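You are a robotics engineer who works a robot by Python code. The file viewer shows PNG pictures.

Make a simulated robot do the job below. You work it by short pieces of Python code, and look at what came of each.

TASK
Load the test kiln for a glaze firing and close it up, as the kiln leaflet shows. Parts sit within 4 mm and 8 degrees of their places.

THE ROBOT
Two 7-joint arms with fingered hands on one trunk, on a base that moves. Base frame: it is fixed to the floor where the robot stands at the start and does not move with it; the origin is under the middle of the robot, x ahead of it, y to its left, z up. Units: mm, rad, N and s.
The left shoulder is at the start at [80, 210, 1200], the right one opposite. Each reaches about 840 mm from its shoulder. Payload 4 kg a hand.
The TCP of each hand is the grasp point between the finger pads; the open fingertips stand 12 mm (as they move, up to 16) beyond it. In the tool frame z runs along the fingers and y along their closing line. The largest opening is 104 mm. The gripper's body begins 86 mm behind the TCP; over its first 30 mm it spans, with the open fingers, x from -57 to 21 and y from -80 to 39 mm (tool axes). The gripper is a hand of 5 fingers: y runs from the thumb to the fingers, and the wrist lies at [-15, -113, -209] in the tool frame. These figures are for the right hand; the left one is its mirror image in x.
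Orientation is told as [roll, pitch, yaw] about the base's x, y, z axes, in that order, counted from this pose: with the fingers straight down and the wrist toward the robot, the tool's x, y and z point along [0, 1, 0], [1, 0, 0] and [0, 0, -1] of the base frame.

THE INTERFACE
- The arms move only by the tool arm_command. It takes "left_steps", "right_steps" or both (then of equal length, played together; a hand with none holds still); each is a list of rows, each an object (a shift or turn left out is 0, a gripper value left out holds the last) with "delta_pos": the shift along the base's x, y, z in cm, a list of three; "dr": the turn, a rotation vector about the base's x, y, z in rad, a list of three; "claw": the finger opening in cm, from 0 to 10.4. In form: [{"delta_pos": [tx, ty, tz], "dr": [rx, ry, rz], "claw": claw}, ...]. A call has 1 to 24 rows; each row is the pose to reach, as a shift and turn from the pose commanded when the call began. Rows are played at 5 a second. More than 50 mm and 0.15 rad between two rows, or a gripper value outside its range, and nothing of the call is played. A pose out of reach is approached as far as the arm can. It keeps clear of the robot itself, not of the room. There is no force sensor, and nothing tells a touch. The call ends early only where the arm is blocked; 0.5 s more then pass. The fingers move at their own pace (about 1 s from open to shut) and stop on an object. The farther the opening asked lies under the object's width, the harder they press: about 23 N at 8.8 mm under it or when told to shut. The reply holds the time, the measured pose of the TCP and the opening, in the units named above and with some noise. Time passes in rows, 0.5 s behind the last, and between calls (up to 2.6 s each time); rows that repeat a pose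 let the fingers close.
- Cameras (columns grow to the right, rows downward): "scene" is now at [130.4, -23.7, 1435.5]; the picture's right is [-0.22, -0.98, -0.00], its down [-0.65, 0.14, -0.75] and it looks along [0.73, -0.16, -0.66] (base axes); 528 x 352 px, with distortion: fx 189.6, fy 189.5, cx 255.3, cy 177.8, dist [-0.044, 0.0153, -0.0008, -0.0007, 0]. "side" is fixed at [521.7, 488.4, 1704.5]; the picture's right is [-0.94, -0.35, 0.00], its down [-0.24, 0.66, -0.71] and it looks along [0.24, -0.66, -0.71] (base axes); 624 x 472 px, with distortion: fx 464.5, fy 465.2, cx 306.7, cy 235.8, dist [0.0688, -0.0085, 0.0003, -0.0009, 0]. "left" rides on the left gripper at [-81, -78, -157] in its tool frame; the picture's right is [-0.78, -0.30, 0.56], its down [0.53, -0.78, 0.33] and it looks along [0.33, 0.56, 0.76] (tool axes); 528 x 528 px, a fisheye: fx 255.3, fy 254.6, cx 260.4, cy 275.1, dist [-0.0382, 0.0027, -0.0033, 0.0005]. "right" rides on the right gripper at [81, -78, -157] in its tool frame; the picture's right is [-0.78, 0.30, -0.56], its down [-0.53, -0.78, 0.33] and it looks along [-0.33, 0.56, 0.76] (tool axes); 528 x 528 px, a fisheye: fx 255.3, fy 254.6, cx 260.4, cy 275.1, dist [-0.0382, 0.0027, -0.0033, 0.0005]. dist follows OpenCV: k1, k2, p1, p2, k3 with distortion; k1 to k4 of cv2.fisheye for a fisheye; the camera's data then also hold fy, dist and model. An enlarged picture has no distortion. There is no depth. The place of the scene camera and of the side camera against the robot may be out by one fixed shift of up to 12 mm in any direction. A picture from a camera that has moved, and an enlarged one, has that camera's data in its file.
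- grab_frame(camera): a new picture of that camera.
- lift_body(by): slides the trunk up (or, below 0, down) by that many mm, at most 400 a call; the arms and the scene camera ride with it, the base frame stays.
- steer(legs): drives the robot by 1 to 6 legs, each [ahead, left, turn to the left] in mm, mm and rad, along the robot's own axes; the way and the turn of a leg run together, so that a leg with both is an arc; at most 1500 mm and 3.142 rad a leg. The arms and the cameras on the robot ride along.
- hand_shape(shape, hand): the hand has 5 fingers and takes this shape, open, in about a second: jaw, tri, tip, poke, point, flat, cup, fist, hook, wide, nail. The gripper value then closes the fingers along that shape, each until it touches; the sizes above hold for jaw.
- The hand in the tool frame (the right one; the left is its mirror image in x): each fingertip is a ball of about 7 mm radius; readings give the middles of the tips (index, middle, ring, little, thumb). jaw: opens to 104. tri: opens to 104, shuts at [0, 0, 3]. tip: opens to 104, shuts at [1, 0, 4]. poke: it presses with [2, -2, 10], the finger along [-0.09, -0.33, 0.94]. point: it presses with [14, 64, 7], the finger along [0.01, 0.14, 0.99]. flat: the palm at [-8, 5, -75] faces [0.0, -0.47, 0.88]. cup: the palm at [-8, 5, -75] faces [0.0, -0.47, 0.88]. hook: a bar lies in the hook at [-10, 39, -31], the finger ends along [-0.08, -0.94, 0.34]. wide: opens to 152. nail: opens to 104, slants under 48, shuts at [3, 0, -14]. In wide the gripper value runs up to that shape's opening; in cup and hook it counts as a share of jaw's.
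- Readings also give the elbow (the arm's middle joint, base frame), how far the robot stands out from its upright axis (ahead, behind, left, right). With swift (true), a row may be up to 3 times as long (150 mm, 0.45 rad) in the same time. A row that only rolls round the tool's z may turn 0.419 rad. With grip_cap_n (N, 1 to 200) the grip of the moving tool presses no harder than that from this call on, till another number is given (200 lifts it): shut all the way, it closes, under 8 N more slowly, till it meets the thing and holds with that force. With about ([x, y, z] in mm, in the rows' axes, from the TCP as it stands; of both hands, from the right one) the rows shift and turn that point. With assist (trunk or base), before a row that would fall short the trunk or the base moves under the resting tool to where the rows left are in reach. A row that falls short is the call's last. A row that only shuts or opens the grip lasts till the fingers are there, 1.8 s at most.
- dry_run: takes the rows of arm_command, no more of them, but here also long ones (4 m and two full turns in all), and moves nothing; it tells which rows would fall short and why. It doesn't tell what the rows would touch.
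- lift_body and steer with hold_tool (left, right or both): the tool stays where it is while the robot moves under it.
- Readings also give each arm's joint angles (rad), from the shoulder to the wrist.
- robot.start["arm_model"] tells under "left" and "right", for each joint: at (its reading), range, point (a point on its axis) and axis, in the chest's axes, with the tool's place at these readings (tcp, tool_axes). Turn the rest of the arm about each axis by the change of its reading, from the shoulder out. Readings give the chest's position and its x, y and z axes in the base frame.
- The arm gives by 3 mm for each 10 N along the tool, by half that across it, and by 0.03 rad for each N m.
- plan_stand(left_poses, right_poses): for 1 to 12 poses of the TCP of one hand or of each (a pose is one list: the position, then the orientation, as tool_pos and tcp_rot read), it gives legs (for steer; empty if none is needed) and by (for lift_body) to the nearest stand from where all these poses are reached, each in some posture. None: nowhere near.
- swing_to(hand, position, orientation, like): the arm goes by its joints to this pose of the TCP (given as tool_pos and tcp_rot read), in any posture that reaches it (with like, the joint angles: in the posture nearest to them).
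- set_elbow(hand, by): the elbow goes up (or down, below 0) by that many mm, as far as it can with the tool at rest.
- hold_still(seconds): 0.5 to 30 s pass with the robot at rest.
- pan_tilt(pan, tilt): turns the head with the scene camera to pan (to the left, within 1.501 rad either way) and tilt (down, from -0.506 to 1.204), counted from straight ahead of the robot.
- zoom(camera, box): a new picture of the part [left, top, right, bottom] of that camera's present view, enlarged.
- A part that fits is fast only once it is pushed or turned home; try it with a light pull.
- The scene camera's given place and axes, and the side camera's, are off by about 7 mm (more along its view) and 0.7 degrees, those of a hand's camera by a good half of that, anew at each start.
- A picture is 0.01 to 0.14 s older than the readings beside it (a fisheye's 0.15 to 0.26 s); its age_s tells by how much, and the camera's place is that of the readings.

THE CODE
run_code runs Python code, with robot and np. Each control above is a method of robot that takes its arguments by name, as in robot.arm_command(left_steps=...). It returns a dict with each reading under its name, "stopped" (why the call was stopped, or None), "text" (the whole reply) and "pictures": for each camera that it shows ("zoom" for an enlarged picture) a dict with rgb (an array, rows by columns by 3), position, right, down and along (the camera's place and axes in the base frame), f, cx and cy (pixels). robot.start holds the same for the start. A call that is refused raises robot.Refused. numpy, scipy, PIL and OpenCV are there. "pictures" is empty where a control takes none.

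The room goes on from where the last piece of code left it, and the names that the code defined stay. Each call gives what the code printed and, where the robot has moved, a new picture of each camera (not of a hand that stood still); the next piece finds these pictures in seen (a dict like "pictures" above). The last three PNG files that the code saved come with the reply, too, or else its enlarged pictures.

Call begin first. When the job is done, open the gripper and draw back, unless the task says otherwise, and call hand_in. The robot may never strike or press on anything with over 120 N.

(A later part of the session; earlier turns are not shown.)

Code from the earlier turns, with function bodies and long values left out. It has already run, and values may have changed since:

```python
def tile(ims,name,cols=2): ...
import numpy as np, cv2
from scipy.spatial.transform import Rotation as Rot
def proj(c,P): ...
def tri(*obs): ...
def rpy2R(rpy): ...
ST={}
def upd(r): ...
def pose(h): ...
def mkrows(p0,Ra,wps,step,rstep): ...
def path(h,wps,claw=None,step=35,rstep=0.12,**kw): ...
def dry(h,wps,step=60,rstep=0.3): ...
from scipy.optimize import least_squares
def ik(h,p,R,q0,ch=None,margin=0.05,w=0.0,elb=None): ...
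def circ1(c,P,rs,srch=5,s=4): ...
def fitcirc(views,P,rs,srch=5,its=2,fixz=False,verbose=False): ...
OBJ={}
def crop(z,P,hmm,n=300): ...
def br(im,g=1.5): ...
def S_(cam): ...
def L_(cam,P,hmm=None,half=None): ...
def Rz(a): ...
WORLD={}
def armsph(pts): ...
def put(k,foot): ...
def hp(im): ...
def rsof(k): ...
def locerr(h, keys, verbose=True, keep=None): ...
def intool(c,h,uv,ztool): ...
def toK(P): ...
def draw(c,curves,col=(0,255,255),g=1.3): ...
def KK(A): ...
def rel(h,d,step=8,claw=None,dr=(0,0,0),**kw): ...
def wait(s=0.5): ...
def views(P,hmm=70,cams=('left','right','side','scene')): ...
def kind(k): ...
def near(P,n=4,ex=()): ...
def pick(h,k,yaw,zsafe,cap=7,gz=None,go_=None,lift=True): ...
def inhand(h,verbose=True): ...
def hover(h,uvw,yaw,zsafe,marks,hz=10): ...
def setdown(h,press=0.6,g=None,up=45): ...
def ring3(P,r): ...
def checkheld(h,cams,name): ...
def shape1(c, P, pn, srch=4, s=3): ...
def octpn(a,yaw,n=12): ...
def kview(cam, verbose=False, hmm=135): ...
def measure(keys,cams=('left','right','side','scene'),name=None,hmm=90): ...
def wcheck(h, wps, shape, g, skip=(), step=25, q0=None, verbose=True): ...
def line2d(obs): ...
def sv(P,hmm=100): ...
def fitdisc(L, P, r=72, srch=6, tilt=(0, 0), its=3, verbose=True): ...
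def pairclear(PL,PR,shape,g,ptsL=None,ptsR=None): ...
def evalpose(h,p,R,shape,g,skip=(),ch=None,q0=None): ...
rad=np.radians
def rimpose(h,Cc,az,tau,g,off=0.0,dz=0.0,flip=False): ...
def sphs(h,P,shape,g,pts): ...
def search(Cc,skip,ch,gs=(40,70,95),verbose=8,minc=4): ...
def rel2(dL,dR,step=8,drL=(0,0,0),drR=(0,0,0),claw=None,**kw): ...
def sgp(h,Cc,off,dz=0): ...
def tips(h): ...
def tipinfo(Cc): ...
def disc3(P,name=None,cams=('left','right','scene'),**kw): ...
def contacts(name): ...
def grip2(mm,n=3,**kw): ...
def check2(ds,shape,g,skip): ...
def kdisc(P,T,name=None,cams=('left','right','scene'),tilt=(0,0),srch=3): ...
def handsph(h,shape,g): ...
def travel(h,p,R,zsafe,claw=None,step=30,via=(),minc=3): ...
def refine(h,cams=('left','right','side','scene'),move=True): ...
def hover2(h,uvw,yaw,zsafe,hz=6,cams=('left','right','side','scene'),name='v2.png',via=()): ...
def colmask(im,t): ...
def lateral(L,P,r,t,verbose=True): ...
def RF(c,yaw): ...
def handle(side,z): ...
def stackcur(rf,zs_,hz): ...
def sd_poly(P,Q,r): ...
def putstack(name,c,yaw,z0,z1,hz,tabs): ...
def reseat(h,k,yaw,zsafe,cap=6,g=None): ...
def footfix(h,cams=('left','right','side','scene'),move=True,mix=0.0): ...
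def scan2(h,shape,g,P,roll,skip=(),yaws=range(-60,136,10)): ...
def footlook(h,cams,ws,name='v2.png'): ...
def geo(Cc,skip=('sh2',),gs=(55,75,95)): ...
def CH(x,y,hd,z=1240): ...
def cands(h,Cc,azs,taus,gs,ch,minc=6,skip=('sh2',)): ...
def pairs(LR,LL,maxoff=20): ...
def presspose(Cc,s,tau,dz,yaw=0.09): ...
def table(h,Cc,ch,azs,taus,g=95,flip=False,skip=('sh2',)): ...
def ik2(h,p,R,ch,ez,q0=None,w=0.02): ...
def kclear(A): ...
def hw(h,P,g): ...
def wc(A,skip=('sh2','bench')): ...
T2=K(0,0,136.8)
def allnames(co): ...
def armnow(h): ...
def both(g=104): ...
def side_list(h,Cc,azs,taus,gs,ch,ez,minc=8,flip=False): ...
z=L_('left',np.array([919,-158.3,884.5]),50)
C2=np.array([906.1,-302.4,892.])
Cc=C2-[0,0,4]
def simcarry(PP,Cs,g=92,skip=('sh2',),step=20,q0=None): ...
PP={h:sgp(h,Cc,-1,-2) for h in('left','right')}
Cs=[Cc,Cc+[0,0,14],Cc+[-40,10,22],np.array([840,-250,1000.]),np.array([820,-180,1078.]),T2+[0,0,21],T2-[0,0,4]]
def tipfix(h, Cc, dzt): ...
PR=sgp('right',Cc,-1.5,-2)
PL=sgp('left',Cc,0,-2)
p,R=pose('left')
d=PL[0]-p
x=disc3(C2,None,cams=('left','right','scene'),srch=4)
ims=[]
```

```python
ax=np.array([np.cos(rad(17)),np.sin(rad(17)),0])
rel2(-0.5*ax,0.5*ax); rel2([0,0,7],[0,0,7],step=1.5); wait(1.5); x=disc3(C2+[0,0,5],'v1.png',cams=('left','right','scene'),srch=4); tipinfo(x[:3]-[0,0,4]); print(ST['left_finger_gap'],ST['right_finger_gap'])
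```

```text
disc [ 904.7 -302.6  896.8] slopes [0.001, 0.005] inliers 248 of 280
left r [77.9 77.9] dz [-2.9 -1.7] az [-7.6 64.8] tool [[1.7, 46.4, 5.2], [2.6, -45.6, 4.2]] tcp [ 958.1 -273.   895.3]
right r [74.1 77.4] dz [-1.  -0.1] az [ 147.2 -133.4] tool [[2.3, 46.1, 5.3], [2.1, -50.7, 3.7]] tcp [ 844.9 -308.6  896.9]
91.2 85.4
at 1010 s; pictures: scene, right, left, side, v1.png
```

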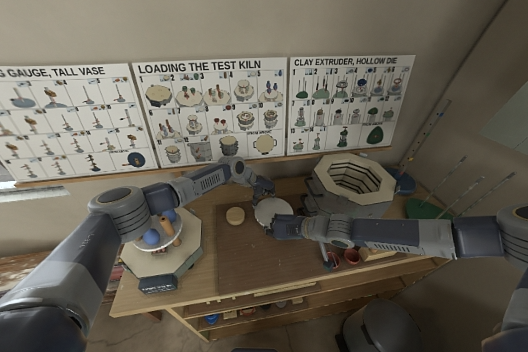

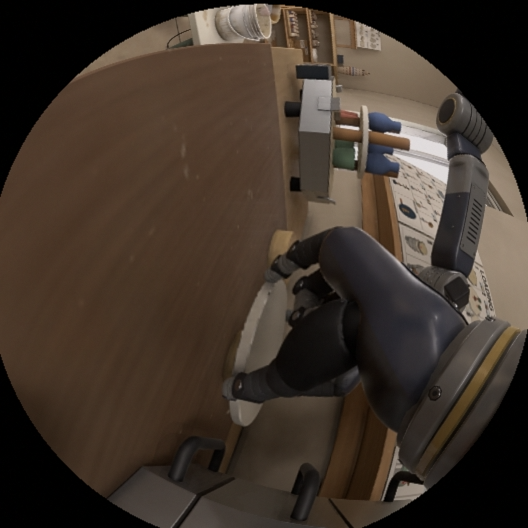

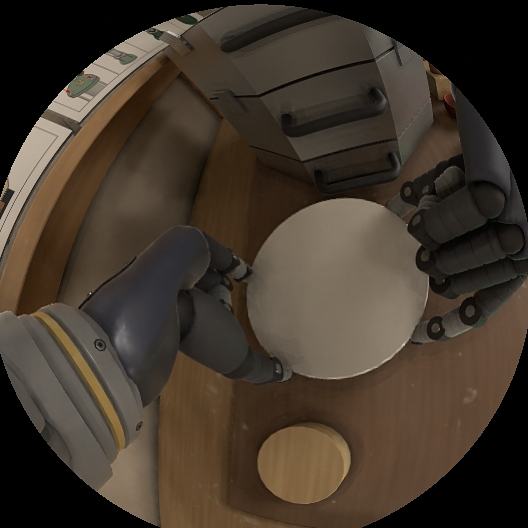

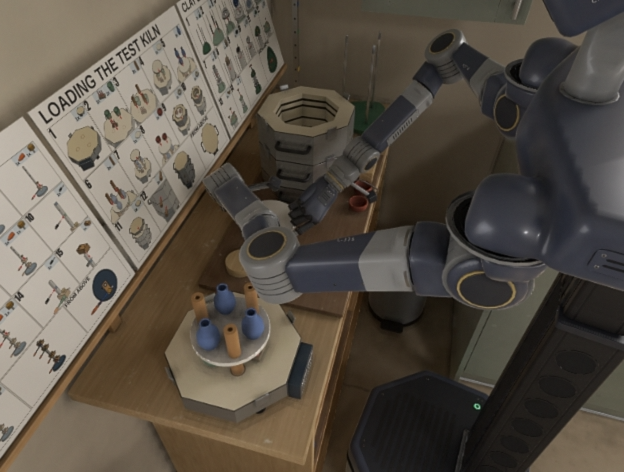

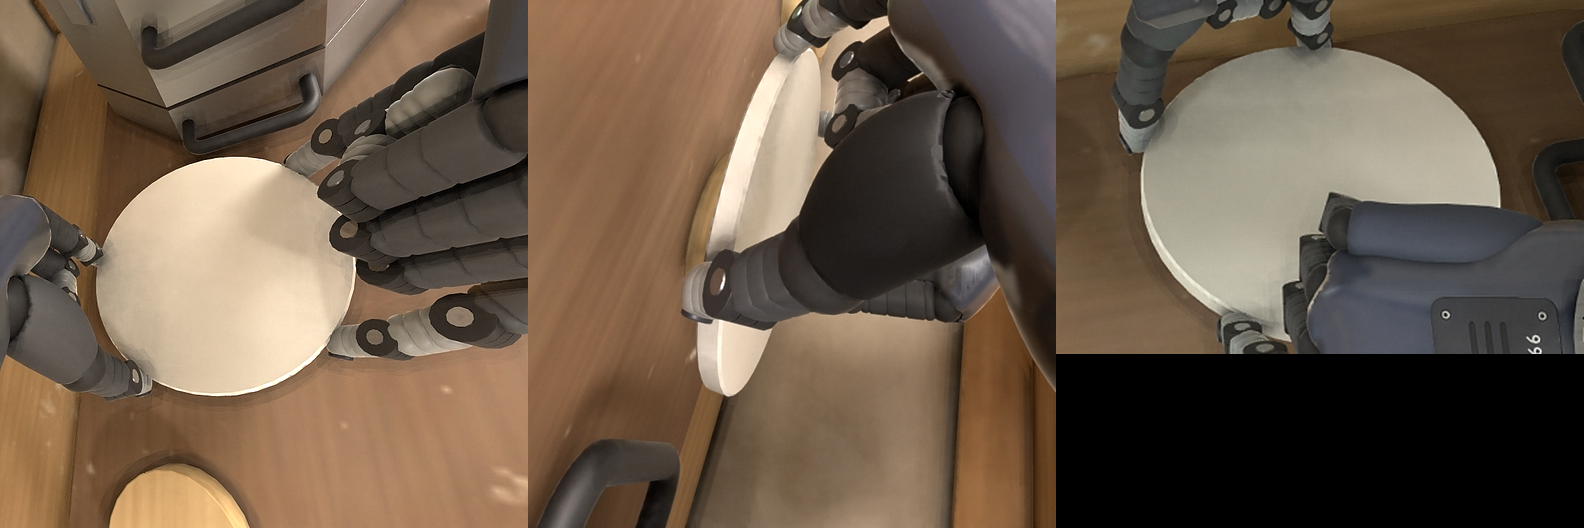

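```python
def hold_check(name=None,cams=('left','right','scene')):
    global DOFF
    mid=(pose('left')[0]+pose('right')[0])/2
    x=disc3(mid+DOFF,name,cams=cams,srch=4); c=x[:3]-[0,0,4]
    print('   rel',x[:3]-mid,'tips dz',[np.round(tips(h)[:,2]-c[2]-(tips(h)[:,:2]-c[:2])@x[3:],1).tolist() for h in('left','right')],'gaps',ST['left_finger_gap'],ST['right_finger_gap'],'span',np.linalg.norm(pose('left')[0]-pose('right')[0]).round(1))
    return x
DOFF=x[:3]-(pose('left')[0]+pose('right')[0])/2; print(DOFF)
def fingerpics():
    S_('right'); S_('left'); o=[]
    for cam,h in(('right','right'),('left','left')):
        for T in tips(h): o.append(br(crop(L_(cam,T,30),T,22,260)))
    return o
f0=fingerpics()
rel2([0,0,7],[0,0,7],step=2); wait(5); hold_check()
rel2([-16,4,3],[-16,4,3],step=4); wait(); hold_check(); f1=fingerpics(); tile(f0+f1,'v1.png',4)
```

```text
[  3.2 -11.8   0.7]
disc [ 905.3 -303.2  904.6] slopes [0.003, 0.006] inliers 189 of 272
   rel [  4.9 -13.    0.8] tips dz [[-2.5, -2.4], [0.6, 0.3]] gaps 91.1 84.5 span 119.4
disc [ 890.1 -298.7  905.9] slopes [0.005, 0.007] inliers 209 of 279
   rel [  3.8 -11.7  -0.9] tips dz [[-0.8, 0.6], [0.8, 0.6]] gaps 90.1 84.7 span 120.0
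at 1018 s; pictures: scene, right, left, side, v1.png
```

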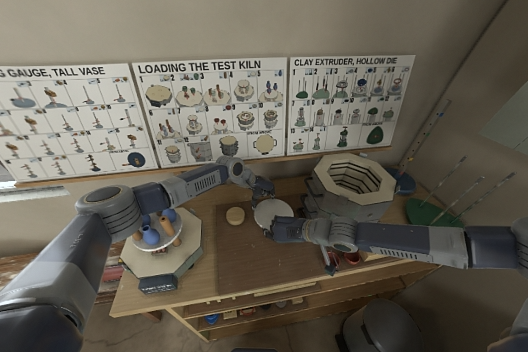

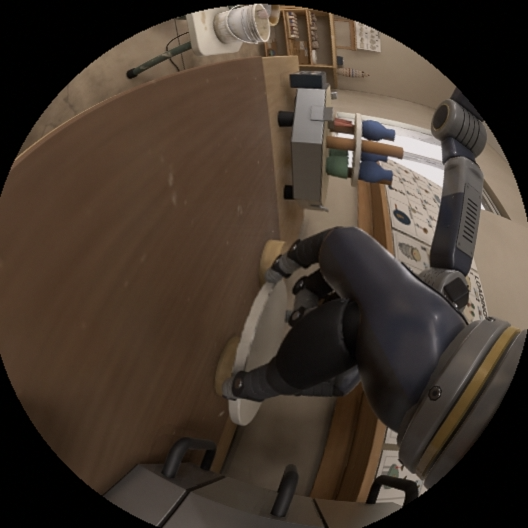

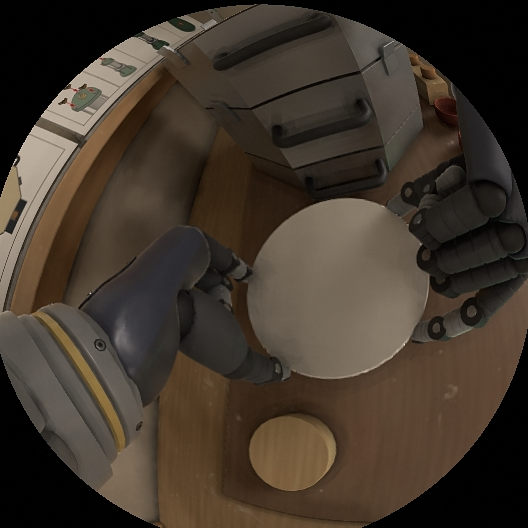

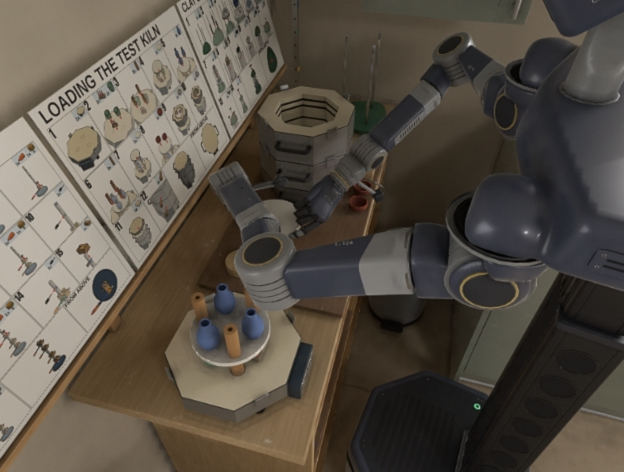

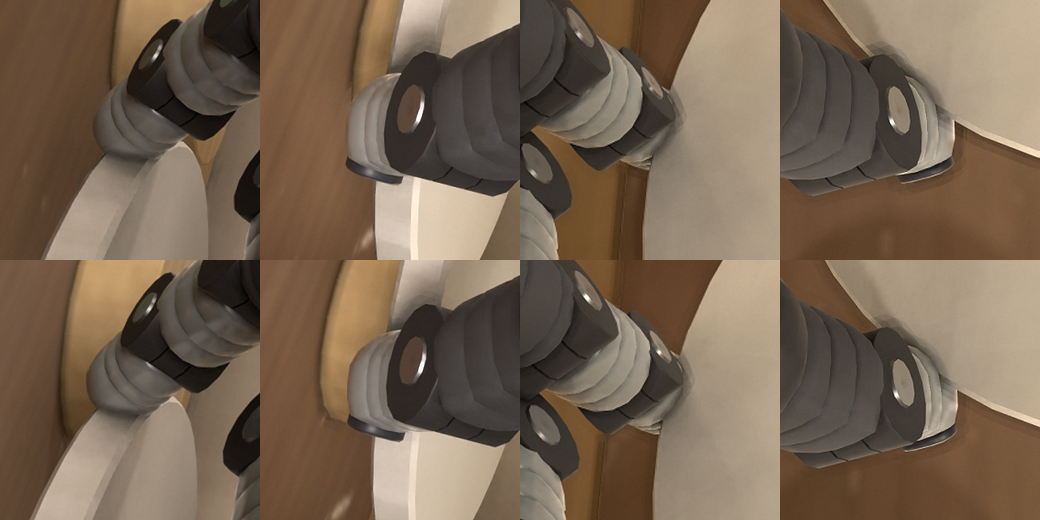

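```python
def discpix():
    # the disc's place in the left hand's frame, from the left camera alone (radius known)
    c=S_('left'); mid=(pose('left')[0]+pose('right')[0])/2; return br(crop(L_('left',mid+DOFF,95),mid+DOFF,90,300))
rel2([-24,9,12],[-24,9,12],step=5); wait(); hold_check(); both(90)
rel2([-24,40,80],[-24,40,80],step=7); wait(); x=hold_check(); both(90); f2=fingerpics(); tile(f1+f2,'v1.png',4)
```

```text
disc [ 865.9 -290.6  918.5] slopes [0.01, 0.005] inliers 249 of 286
   rel [  4.  -13.7  -0.2] tips dz [[-2.4, -0.8], [-1.1, 1.1]] gaps 91.5 87.5 span 118.9
pair 64 L (23.4, 'puck2') (51.0, 'l2') R (62.9, 'st_h1L') elbows [712.1, 94.8, 1175.8] [523.5, -657.2, 1185.6] chest 1251.3
disc [ 842.  -250.1  998.7] slopes [0.001, 0.008] inliers 171 of 242
   rel [  5.3 -13.4   0.4] tips dz [[-3.4, -1.3], [-1.4, -0.1]] gaps 91.5 85.8 span 121.2
pair 65 L (43.0, 'ledge') (107.0, 'l2') R (108.9, 'st_h1L') elbows [703.6, 151.0, 1223.1] [525.9, -655.0, 1185.8] chest 1252.2
at 1024 s; pictures: scene, right, left, side, v1.png
```

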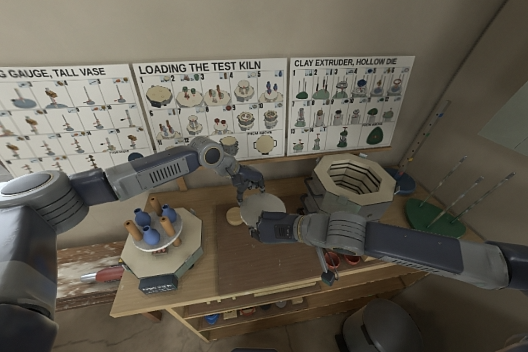

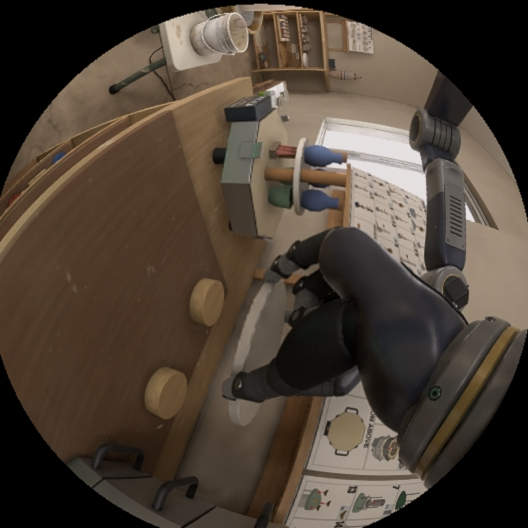

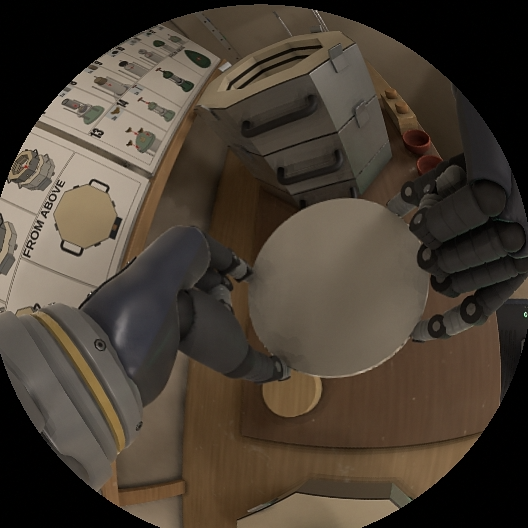

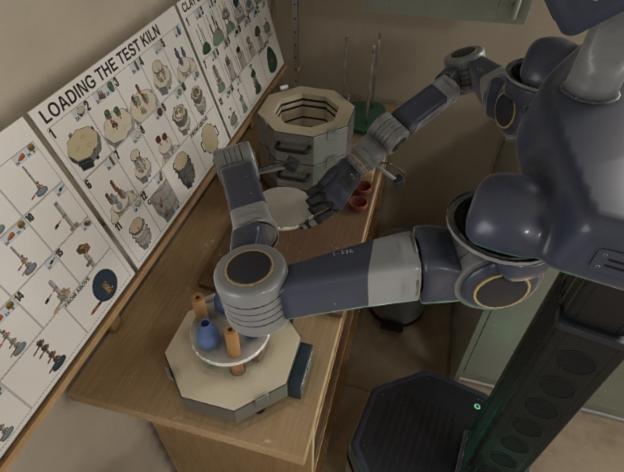

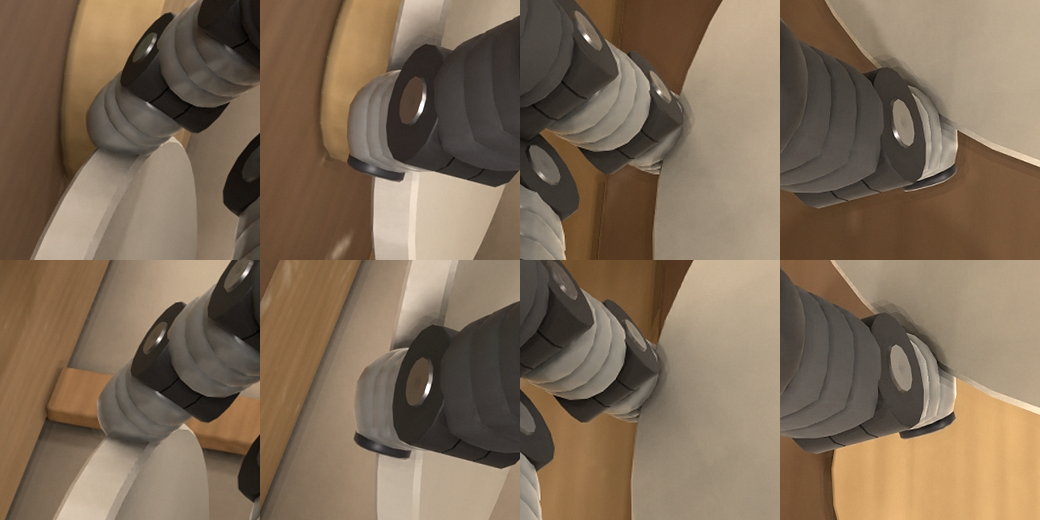

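```python
d=np.array([818,-170,1082])-x[:3]; rel2(d,d,step=7); wait(); x=hold_check(); both(90)
d=T2+[0,0,25]-x[:3]; d[2]=0; print(d)
ok=check2([d*0.25]*4,'tip',90,('sh2',))
if ok and x[2]>1079 and abs(x[3:]).max()<0.03:
    rel2(d,d,step=8); wait(); both(90); x=hold_check()
    x=kdisc(x[:3],T2,'v1.png',cams=('left','right','scene','side'))
```

```text
disc [ 818.  -169.3 1080.5] slopes [0.001, 0.011] inliers 180 of 207
   rel [  4.5 -13.5  -0.5] tips dz [[-2.8, -1.3], [0.0, 1.4]] gaps 91.5 85.8 span 119.4
pair 62 L (64.5, 'ledge') (114.0, 'l2') R (133.6, 'l2') elbows [660.9, 216.4, 1248.9] [606.2, -599.9, 1190.8] chest 1252.2
[ -3.5 241.5   0. ]
clearance (24.3, 'l1', [868.0, 22.0, 1080.0]) joint margin 0.6 q [1.18, 1.48, -1.32, 1.34, 1.94, -1.39, -0.81] elbow [ 556.  299. 1221.]
clearance (28.9, 'l2', [753.0, 69.0, 1082.0]) joint margin 0.44 q [-0.3, 1.39, -1.45, 1.54, 0.58, -1.03, -0.06] elbow [ 687. -351. 1196.]
every row is in reach
pair 62 L (29.1, 'l1') (29.0, 'l1') R (30.1, 'l2') elbows [554.4, 299.2, 1228.0] [685.1, -356.9, 1196.1] chest 1253.0
disc [ 813.6   72.8 1082.1] slopes [0.015, -0.062] inliers 37 of 69
   rel [ 4.1 -9.4 -0.6] tips dz [[1.5, 3.1], [1.6, 3.2]] gaps 0.2 0.0 span 115.0
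left [-1.   1.7] right [0.5 0.3] scene [ 1.4 -2.1] side [ 0.1 -0.6] disc [ 813.5   73.4 1082.6] slopes [0.014, -0.038] inliers 33 of 75
  off target [-1.   1.2 25.9]
at 1037 s; pictures: scene, right, left, side, v1.png
```

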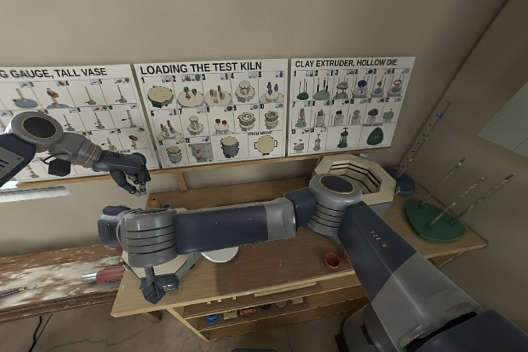

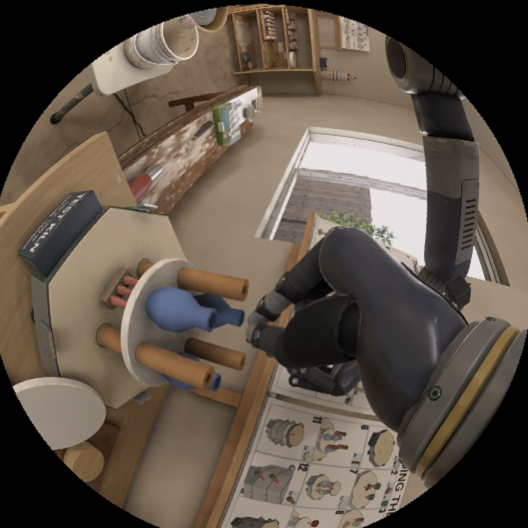

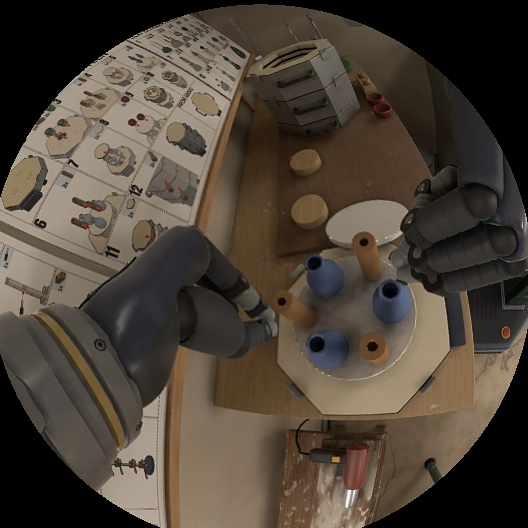

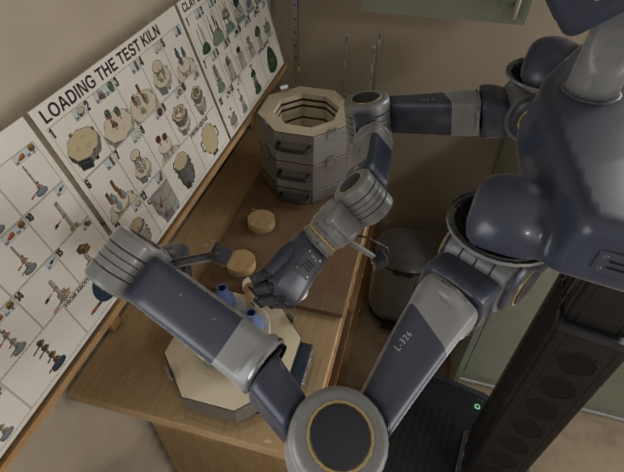

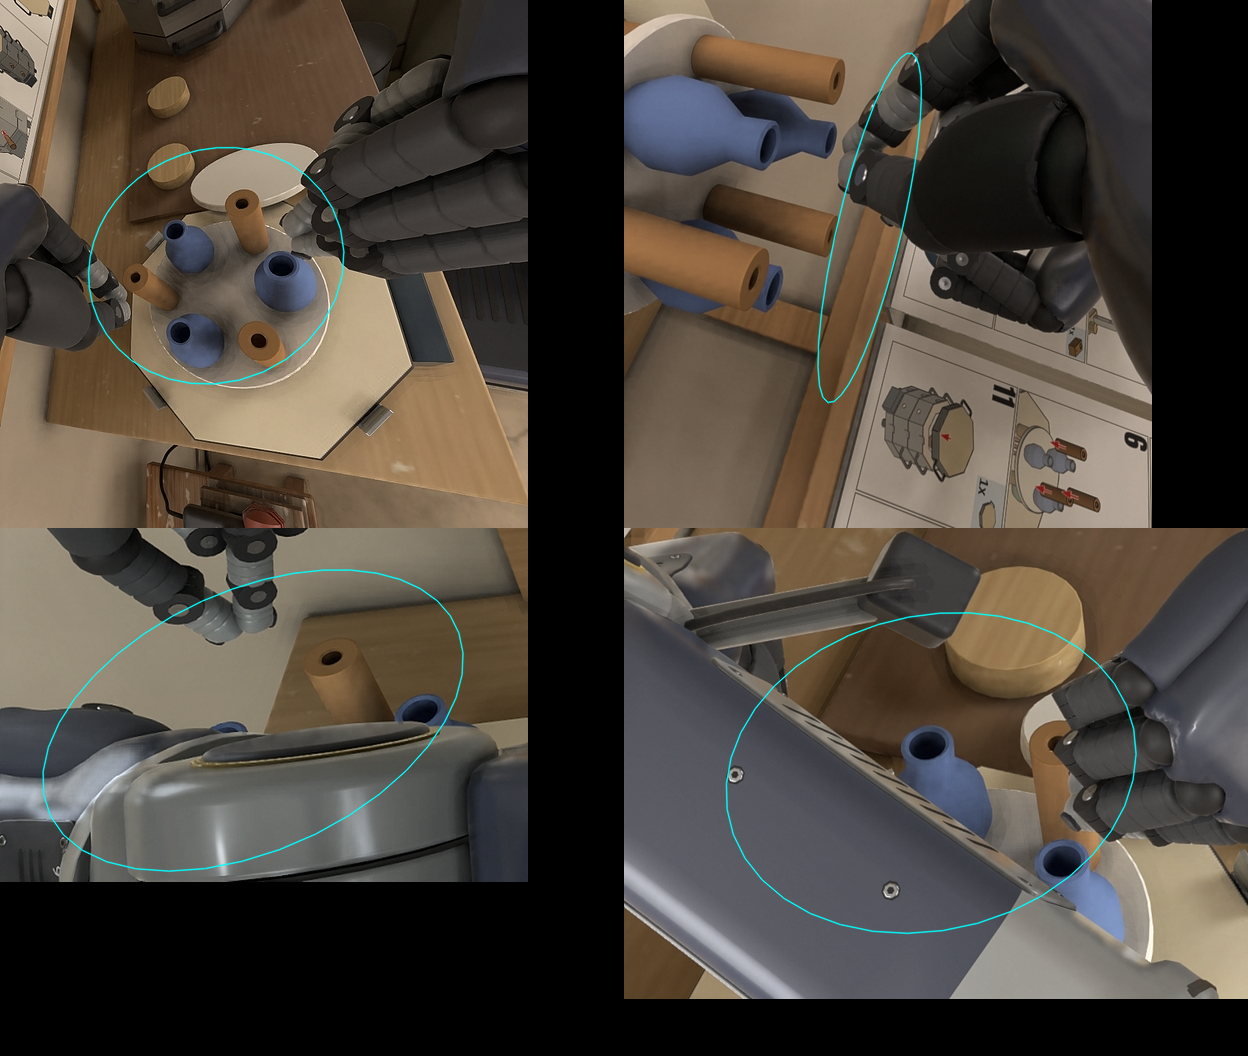

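```python
rel2([0,0,50],[0,0,50],step=15); wait()
Pd=np.array([815,-100,900.])
L=views(Pd,110); print([z['cam'] for z in L])
tile([br(z) for z in L],'v1.png',2)
L=measure(['l1','l2','l3','v1','v2','v3'],cams=('left','right'),name='v2.png')
```

```text
['left', 'right', 'side', 'scene']
l1 error (u,v) [-1.1 -0.9] res [0.  1.7]
l2 error (u,v) [-0.6  0.2] res [1.6 0.1]
l3 error (u,v) [-0.9 -0.5] res [0.1 1. ]
v1 error (u,v) [-1.4 -0.9] res [0.1 1.2]
v2 error (u,v) [-0.2  0.6] res [0.1 1.1]
v3 error (u,v) [-2.2  1.2] res [0.  1.6]
at 1038 s; pictures: scene, right, left, side, v1.png, v2.png
```

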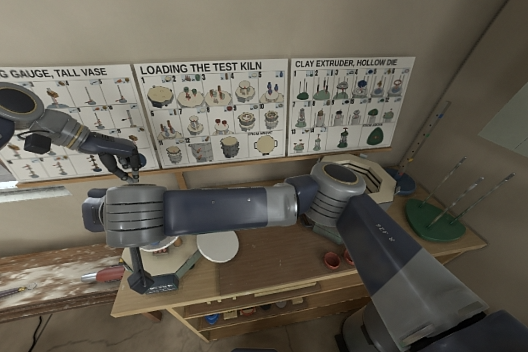

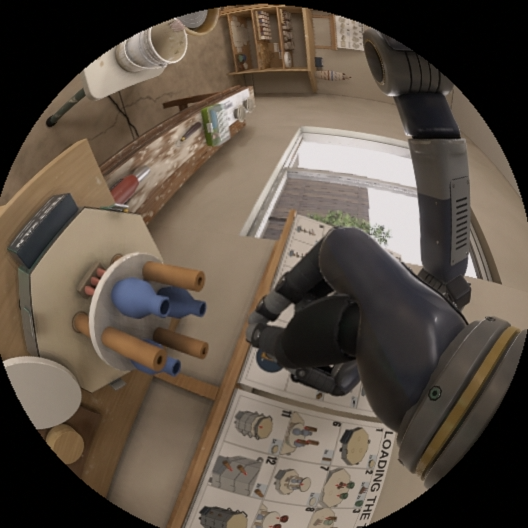

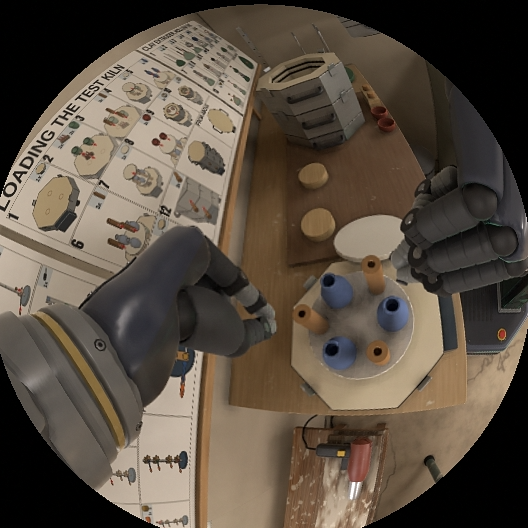

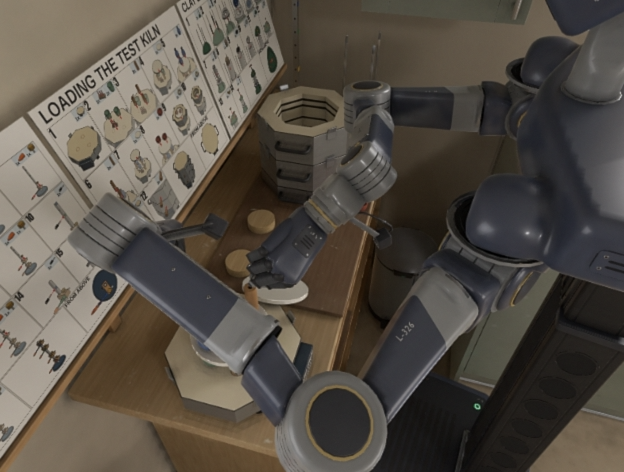

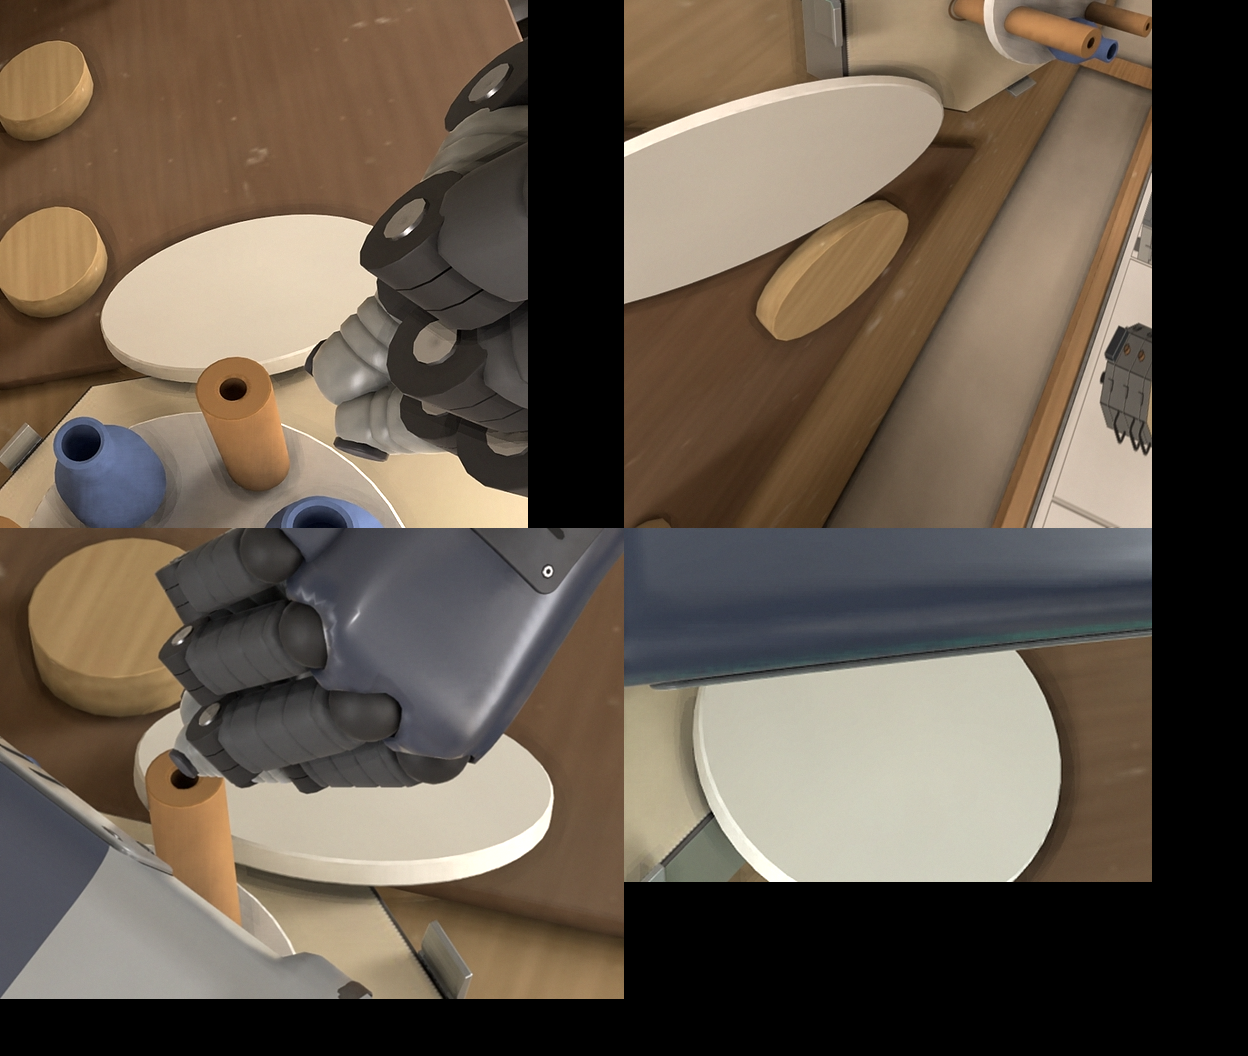

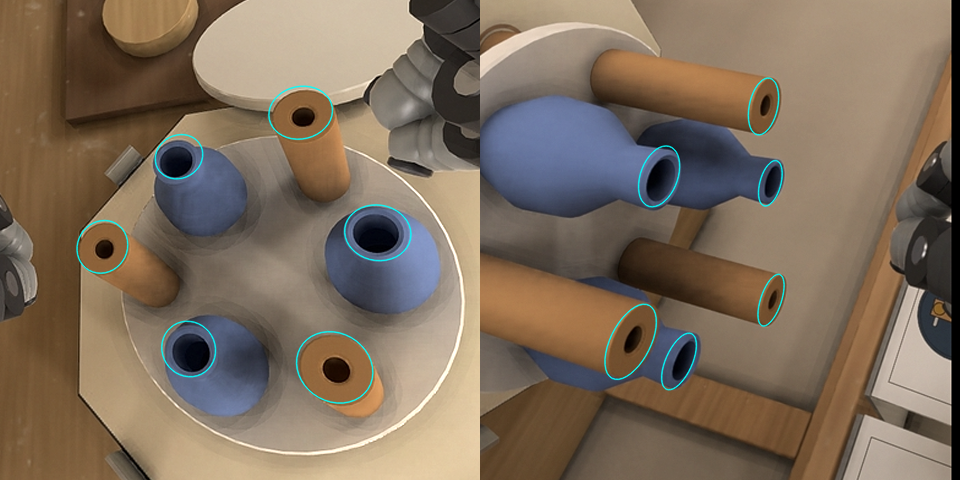

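```python
WORLD.pop('sh2',None)
pR,RR=pose('right'); pL,RL=pose('left')
wp=[(pR+[-30,-100,20],RR),(np.array([740,-200,1130.]),rpy2R([-0.3,0,0.9])),(np.array([760,-270,1060.]),rpy2R([0,0,0.1]))]
t=dry('right',wp); print(t[:60]); c=wcheck('right',wp,'tip',104,step=15)
assert c>15 and 'every row' in t
path('right',wp,claw=60,step=30); wait()
wp=[(pL+[-40,20,30],RL),(np.array([720,90,1170.]),rpy2R([0,0,-0.4]))]
t=dry('left',wp); print(t[:60]); c=wcheck('left',wp,'tip',104,step=15)
assert c>15 and 'every row' in t
path('left',wp,claw=60,step=30); wait(); both(60)
L=views(np.array([812,-110,895.]),100); print([z['cam'] for z in L]); tile([br(z) for z in L],'v1.png',2); LD=L
```

```text
every row is in reach
right fingertips at the last pose, as 
clearance (78.4, 'l3', [751.0, 54.0, 1134.0]) joint margin 0.21 q [0.47, 1.11, -1.19, 2.07, 0.68, -1.8, 1.0] elbow [ 607. -550. 1114.]
every row is in reach
left fingertips at the last pose, as n
clearance (67.6, 'poster', [855.0, 105.0, 1139.0]) joint margin 0.08 q [1.79, 1.8, -1.09, 2.12, 1.93, -1.2, 0.16] elbow [ 383.  317. 1309.]
pair 197 L (117.0, 'l3') (117.0, 'l3') R (109.6, 'st_body') elbows [381.5, 314.2, 1297.4] [608.9, -555.4, 1122.7] chest 1253.3
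['left', 'right', 'side', 'scene']
at 1046 s; pictures: scene, right, left, side, v1.png
```

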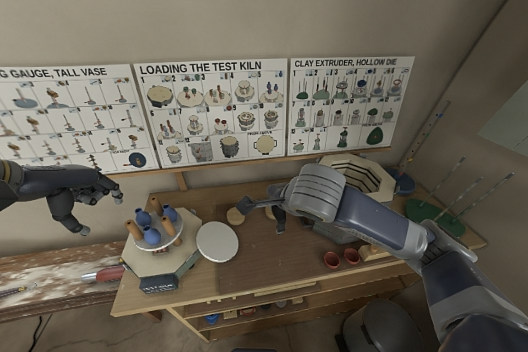

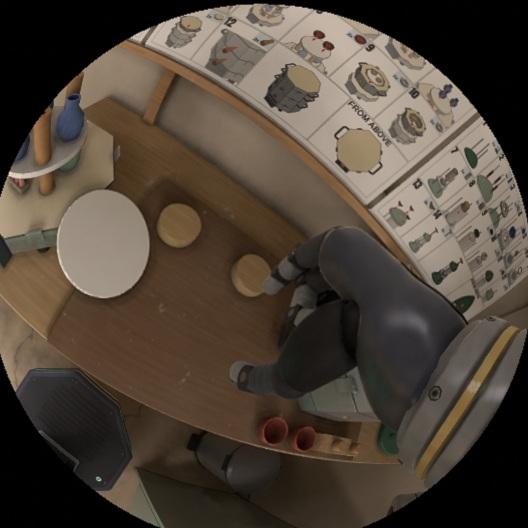

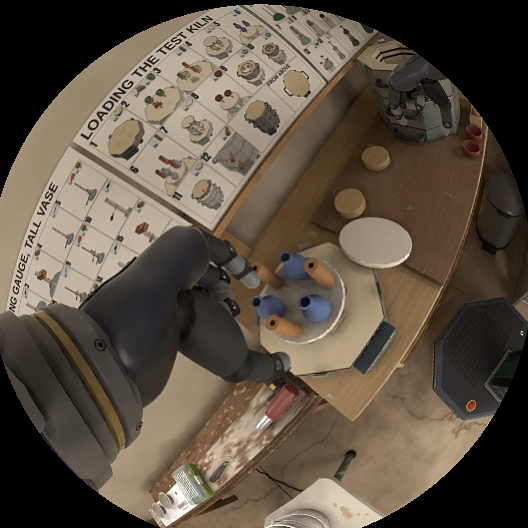

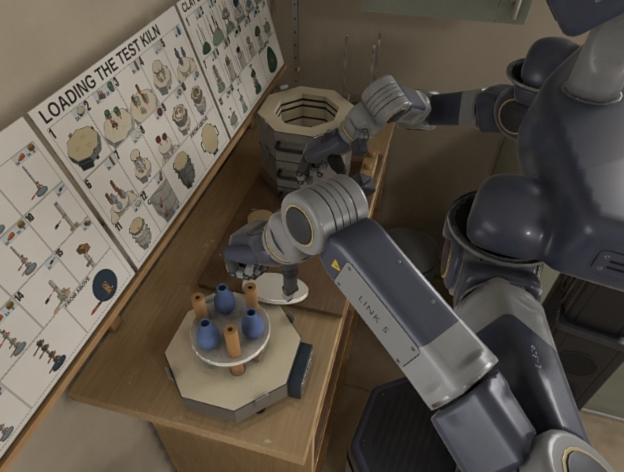

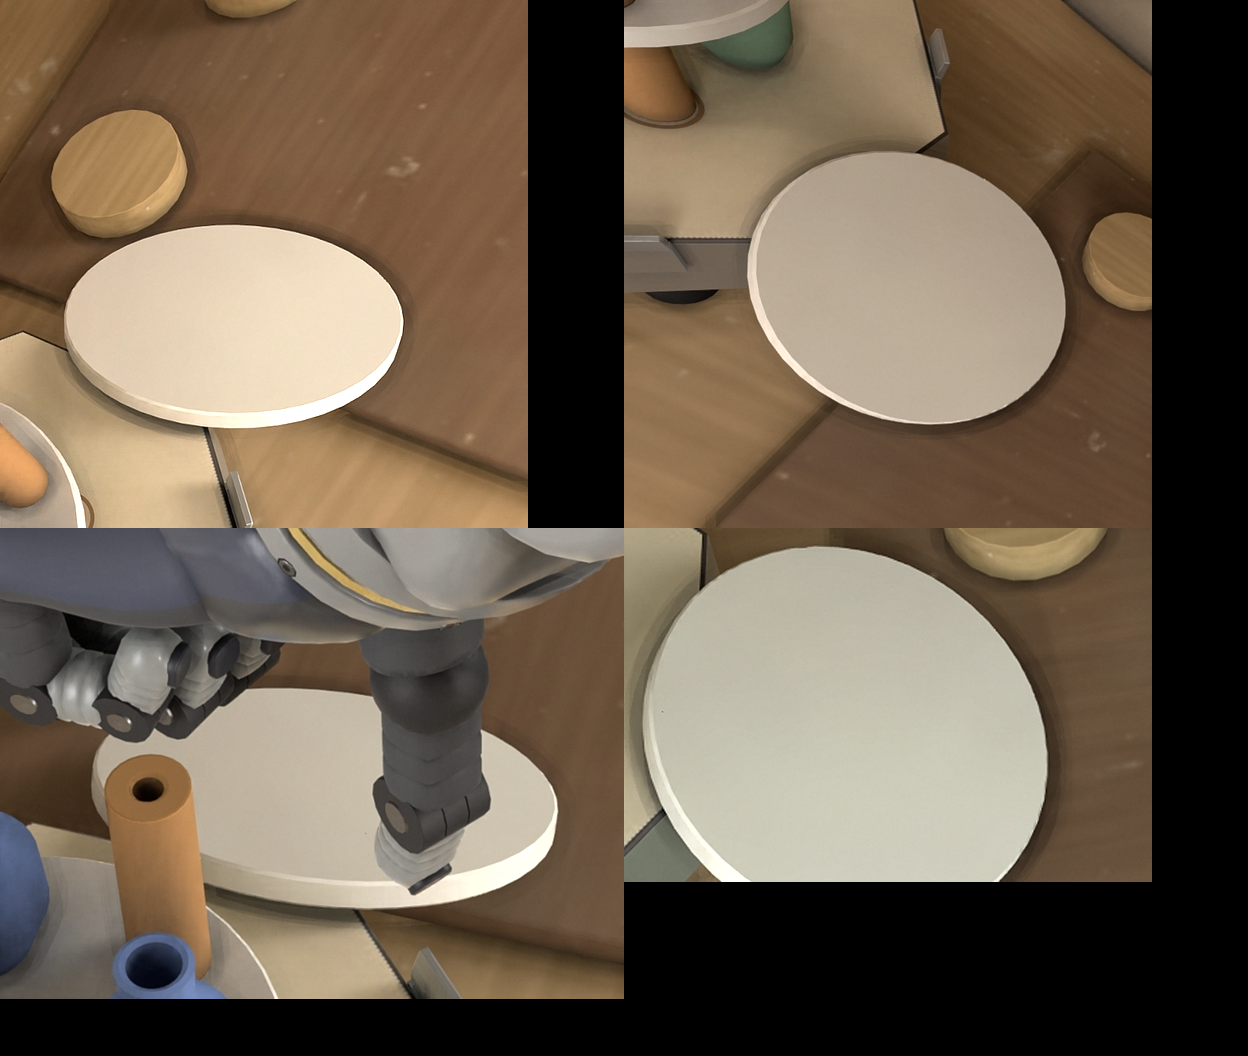

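```python
def frameN(n):
    n=np.array(n,float); n/=np.linalg.norm(n); a=np.cross([0,0,1.],n); s=np.linalg.norm(a)
    return np.eye(3) if s<1e-9 else Rot.from_rotvec(a/s*np.arccos(n[2])).as_matrix()
def discpts(c,n,r=72,dw=0,th=np.linspace(0,2*np.pi,120)):
    F=frameN(n); return c+np.c_[r*np.cos(th),r*np.sin(th),0*th-dw]@F.T
def fitdiscT(L,P,n,r=72,srch=8,its=4,verbose=True):
    x=np.r_[P,n[0]/n[2],n[1]/n[2]].astype(float); th=np.linspace(0,2*np.pi,120,endpoint=False)
    for it in range(its):
        D=[]
        for c in L:
            g=cv2.GaussianBlur(c['rgb'].astype(np.float32),(0,0),0.8); H,W=g.shape[:2]; nn=[x[3],x[4],1]
            P0=discpts(x[:3],nn,r,0,th); u=proj(c,P0); tn=np.roll(u,-1,0)-np.roll(u,1,0); m=np.c_[tn[:,1],-tn[:,0]]; m/=np.linalg.norm(m,axis=1)[:,None]
            m*=np.sign(((u-u.mean(0))*m).sum(1))[:,None]; dv=P0-c['position']; far=(dv*(P0-x[:3])).sum(1)>0; dw=np.where(far,0.8,7.2)
            u=proj(c,discpts(x[:3],nn,r,dw,th)); k=c['f']/(dv@c['along']); s=np.linspace(-srch,srch,49)
            pr=cv2.remap(g,(u[:,0:1]+m[:,0:1]*s*k[:,None]).astype(np.float32),(u[:,1:2]+m[:,1:2]*s*k[:,None]).astype(np.float32),cv2.INTER_LINEAR).mean(2); gr=-np.gradient(pr,axis=1); j=gr.argmax(1)
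            ok=(u[:,0]>15)&(u[:,0]<W-15)&(u[:,1]>15)&(u[:,1]<H-15)&(gr.max(1)>1.5)&(j>0)&(j<48); D.append((c,ok,dw,m,u+m*(s[j]*k)[:,None],k))
        def f(x): return np.concatenate([(((proj(c,discpts(x[:3],[x[3],x[4],1],r,dw,th))-mm)*m).sum(1)/k)[ok] for c,ok,dw,m,mm,k in D])
        so=least_squares(f,x,loss='cauchy',f_scale=0.6,x_scale=[1,1,1,.01,.01]); x=so.x; srch=max(2.5,srch*0.6)
    n=np.array([x[3],x[4],1]); n/=np.linalg.norm(n)
    if verbose: print('disc',x[:3],'normal',np.round(n,3).tolist(),'tilt %.1f toward az %.0f'%(np.degrees(np.arccos(n[2])),np.degrees(np.arctan2(n[1],n[0]))),'inl',int((abs(so.fun)<0.7).sum()),'/',len(so.fun))
    return x[:3],n
Pd=tri((LD[0],(234,322)),(LD[1],(283,287)),(LD[3],(224,197))); print(Pd)
Pd=np.array(Pd[0] if len(Pd)!=3 else Pd)
cD,nD=fitdiscT([LD[0],LD[1],LD[3]],Pd,[-0.1,-0.45,0.89],srch=12,its=6)
B=discpts(cD,nD,72,8); print('lowest',B[B[:,2].argmin()],'highest',B[B[:,2].argmax()])
tile([draw(z,[discpts(cD,nD),discpts(cD,nD,72,8)]) for z in LD],'v1.png',2)
for cam in('left','right','scene','side'): kview(cam,True)
for k,P_ in(('puck1',[919,-158.3,884.5]),('puck2',[932.5,-308,884.5])):
    L=[L_(cam,P_,60) for cam in('left','side','scene','right')]; print(k,fitcirc(L,np.array(P_),[33],srch=12,fixz=True))
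```

```text
(array([789.7, -95.8, 914.8]), [2.7, 2.3, 4.8])
disc [ 802.5 -100.9  901.7] normal [0.036, -0.459, 0.888] tilt 27.4 toward az -85 inl 246 / 330
lowest [ 808.2 -160.8  861.4] highest [798.1 -33.4 927.7]
left shift [0.8 0.1 0. ] 2.26
scene shift [ 0.2 -0.6  0. ] 1.66
side shift [-0.1 -0.5  0. ] 2.37
puck1 (array([ 916.9, -157.1,  884.5]), array([0.1, 2.7, 1.3, 1.2]))
puck2 (array([ 927.7, -308.6,  884.5]), array([0. , 3. , 2.6, 3.7]))
at 1046 s; pictures: v1.png
```

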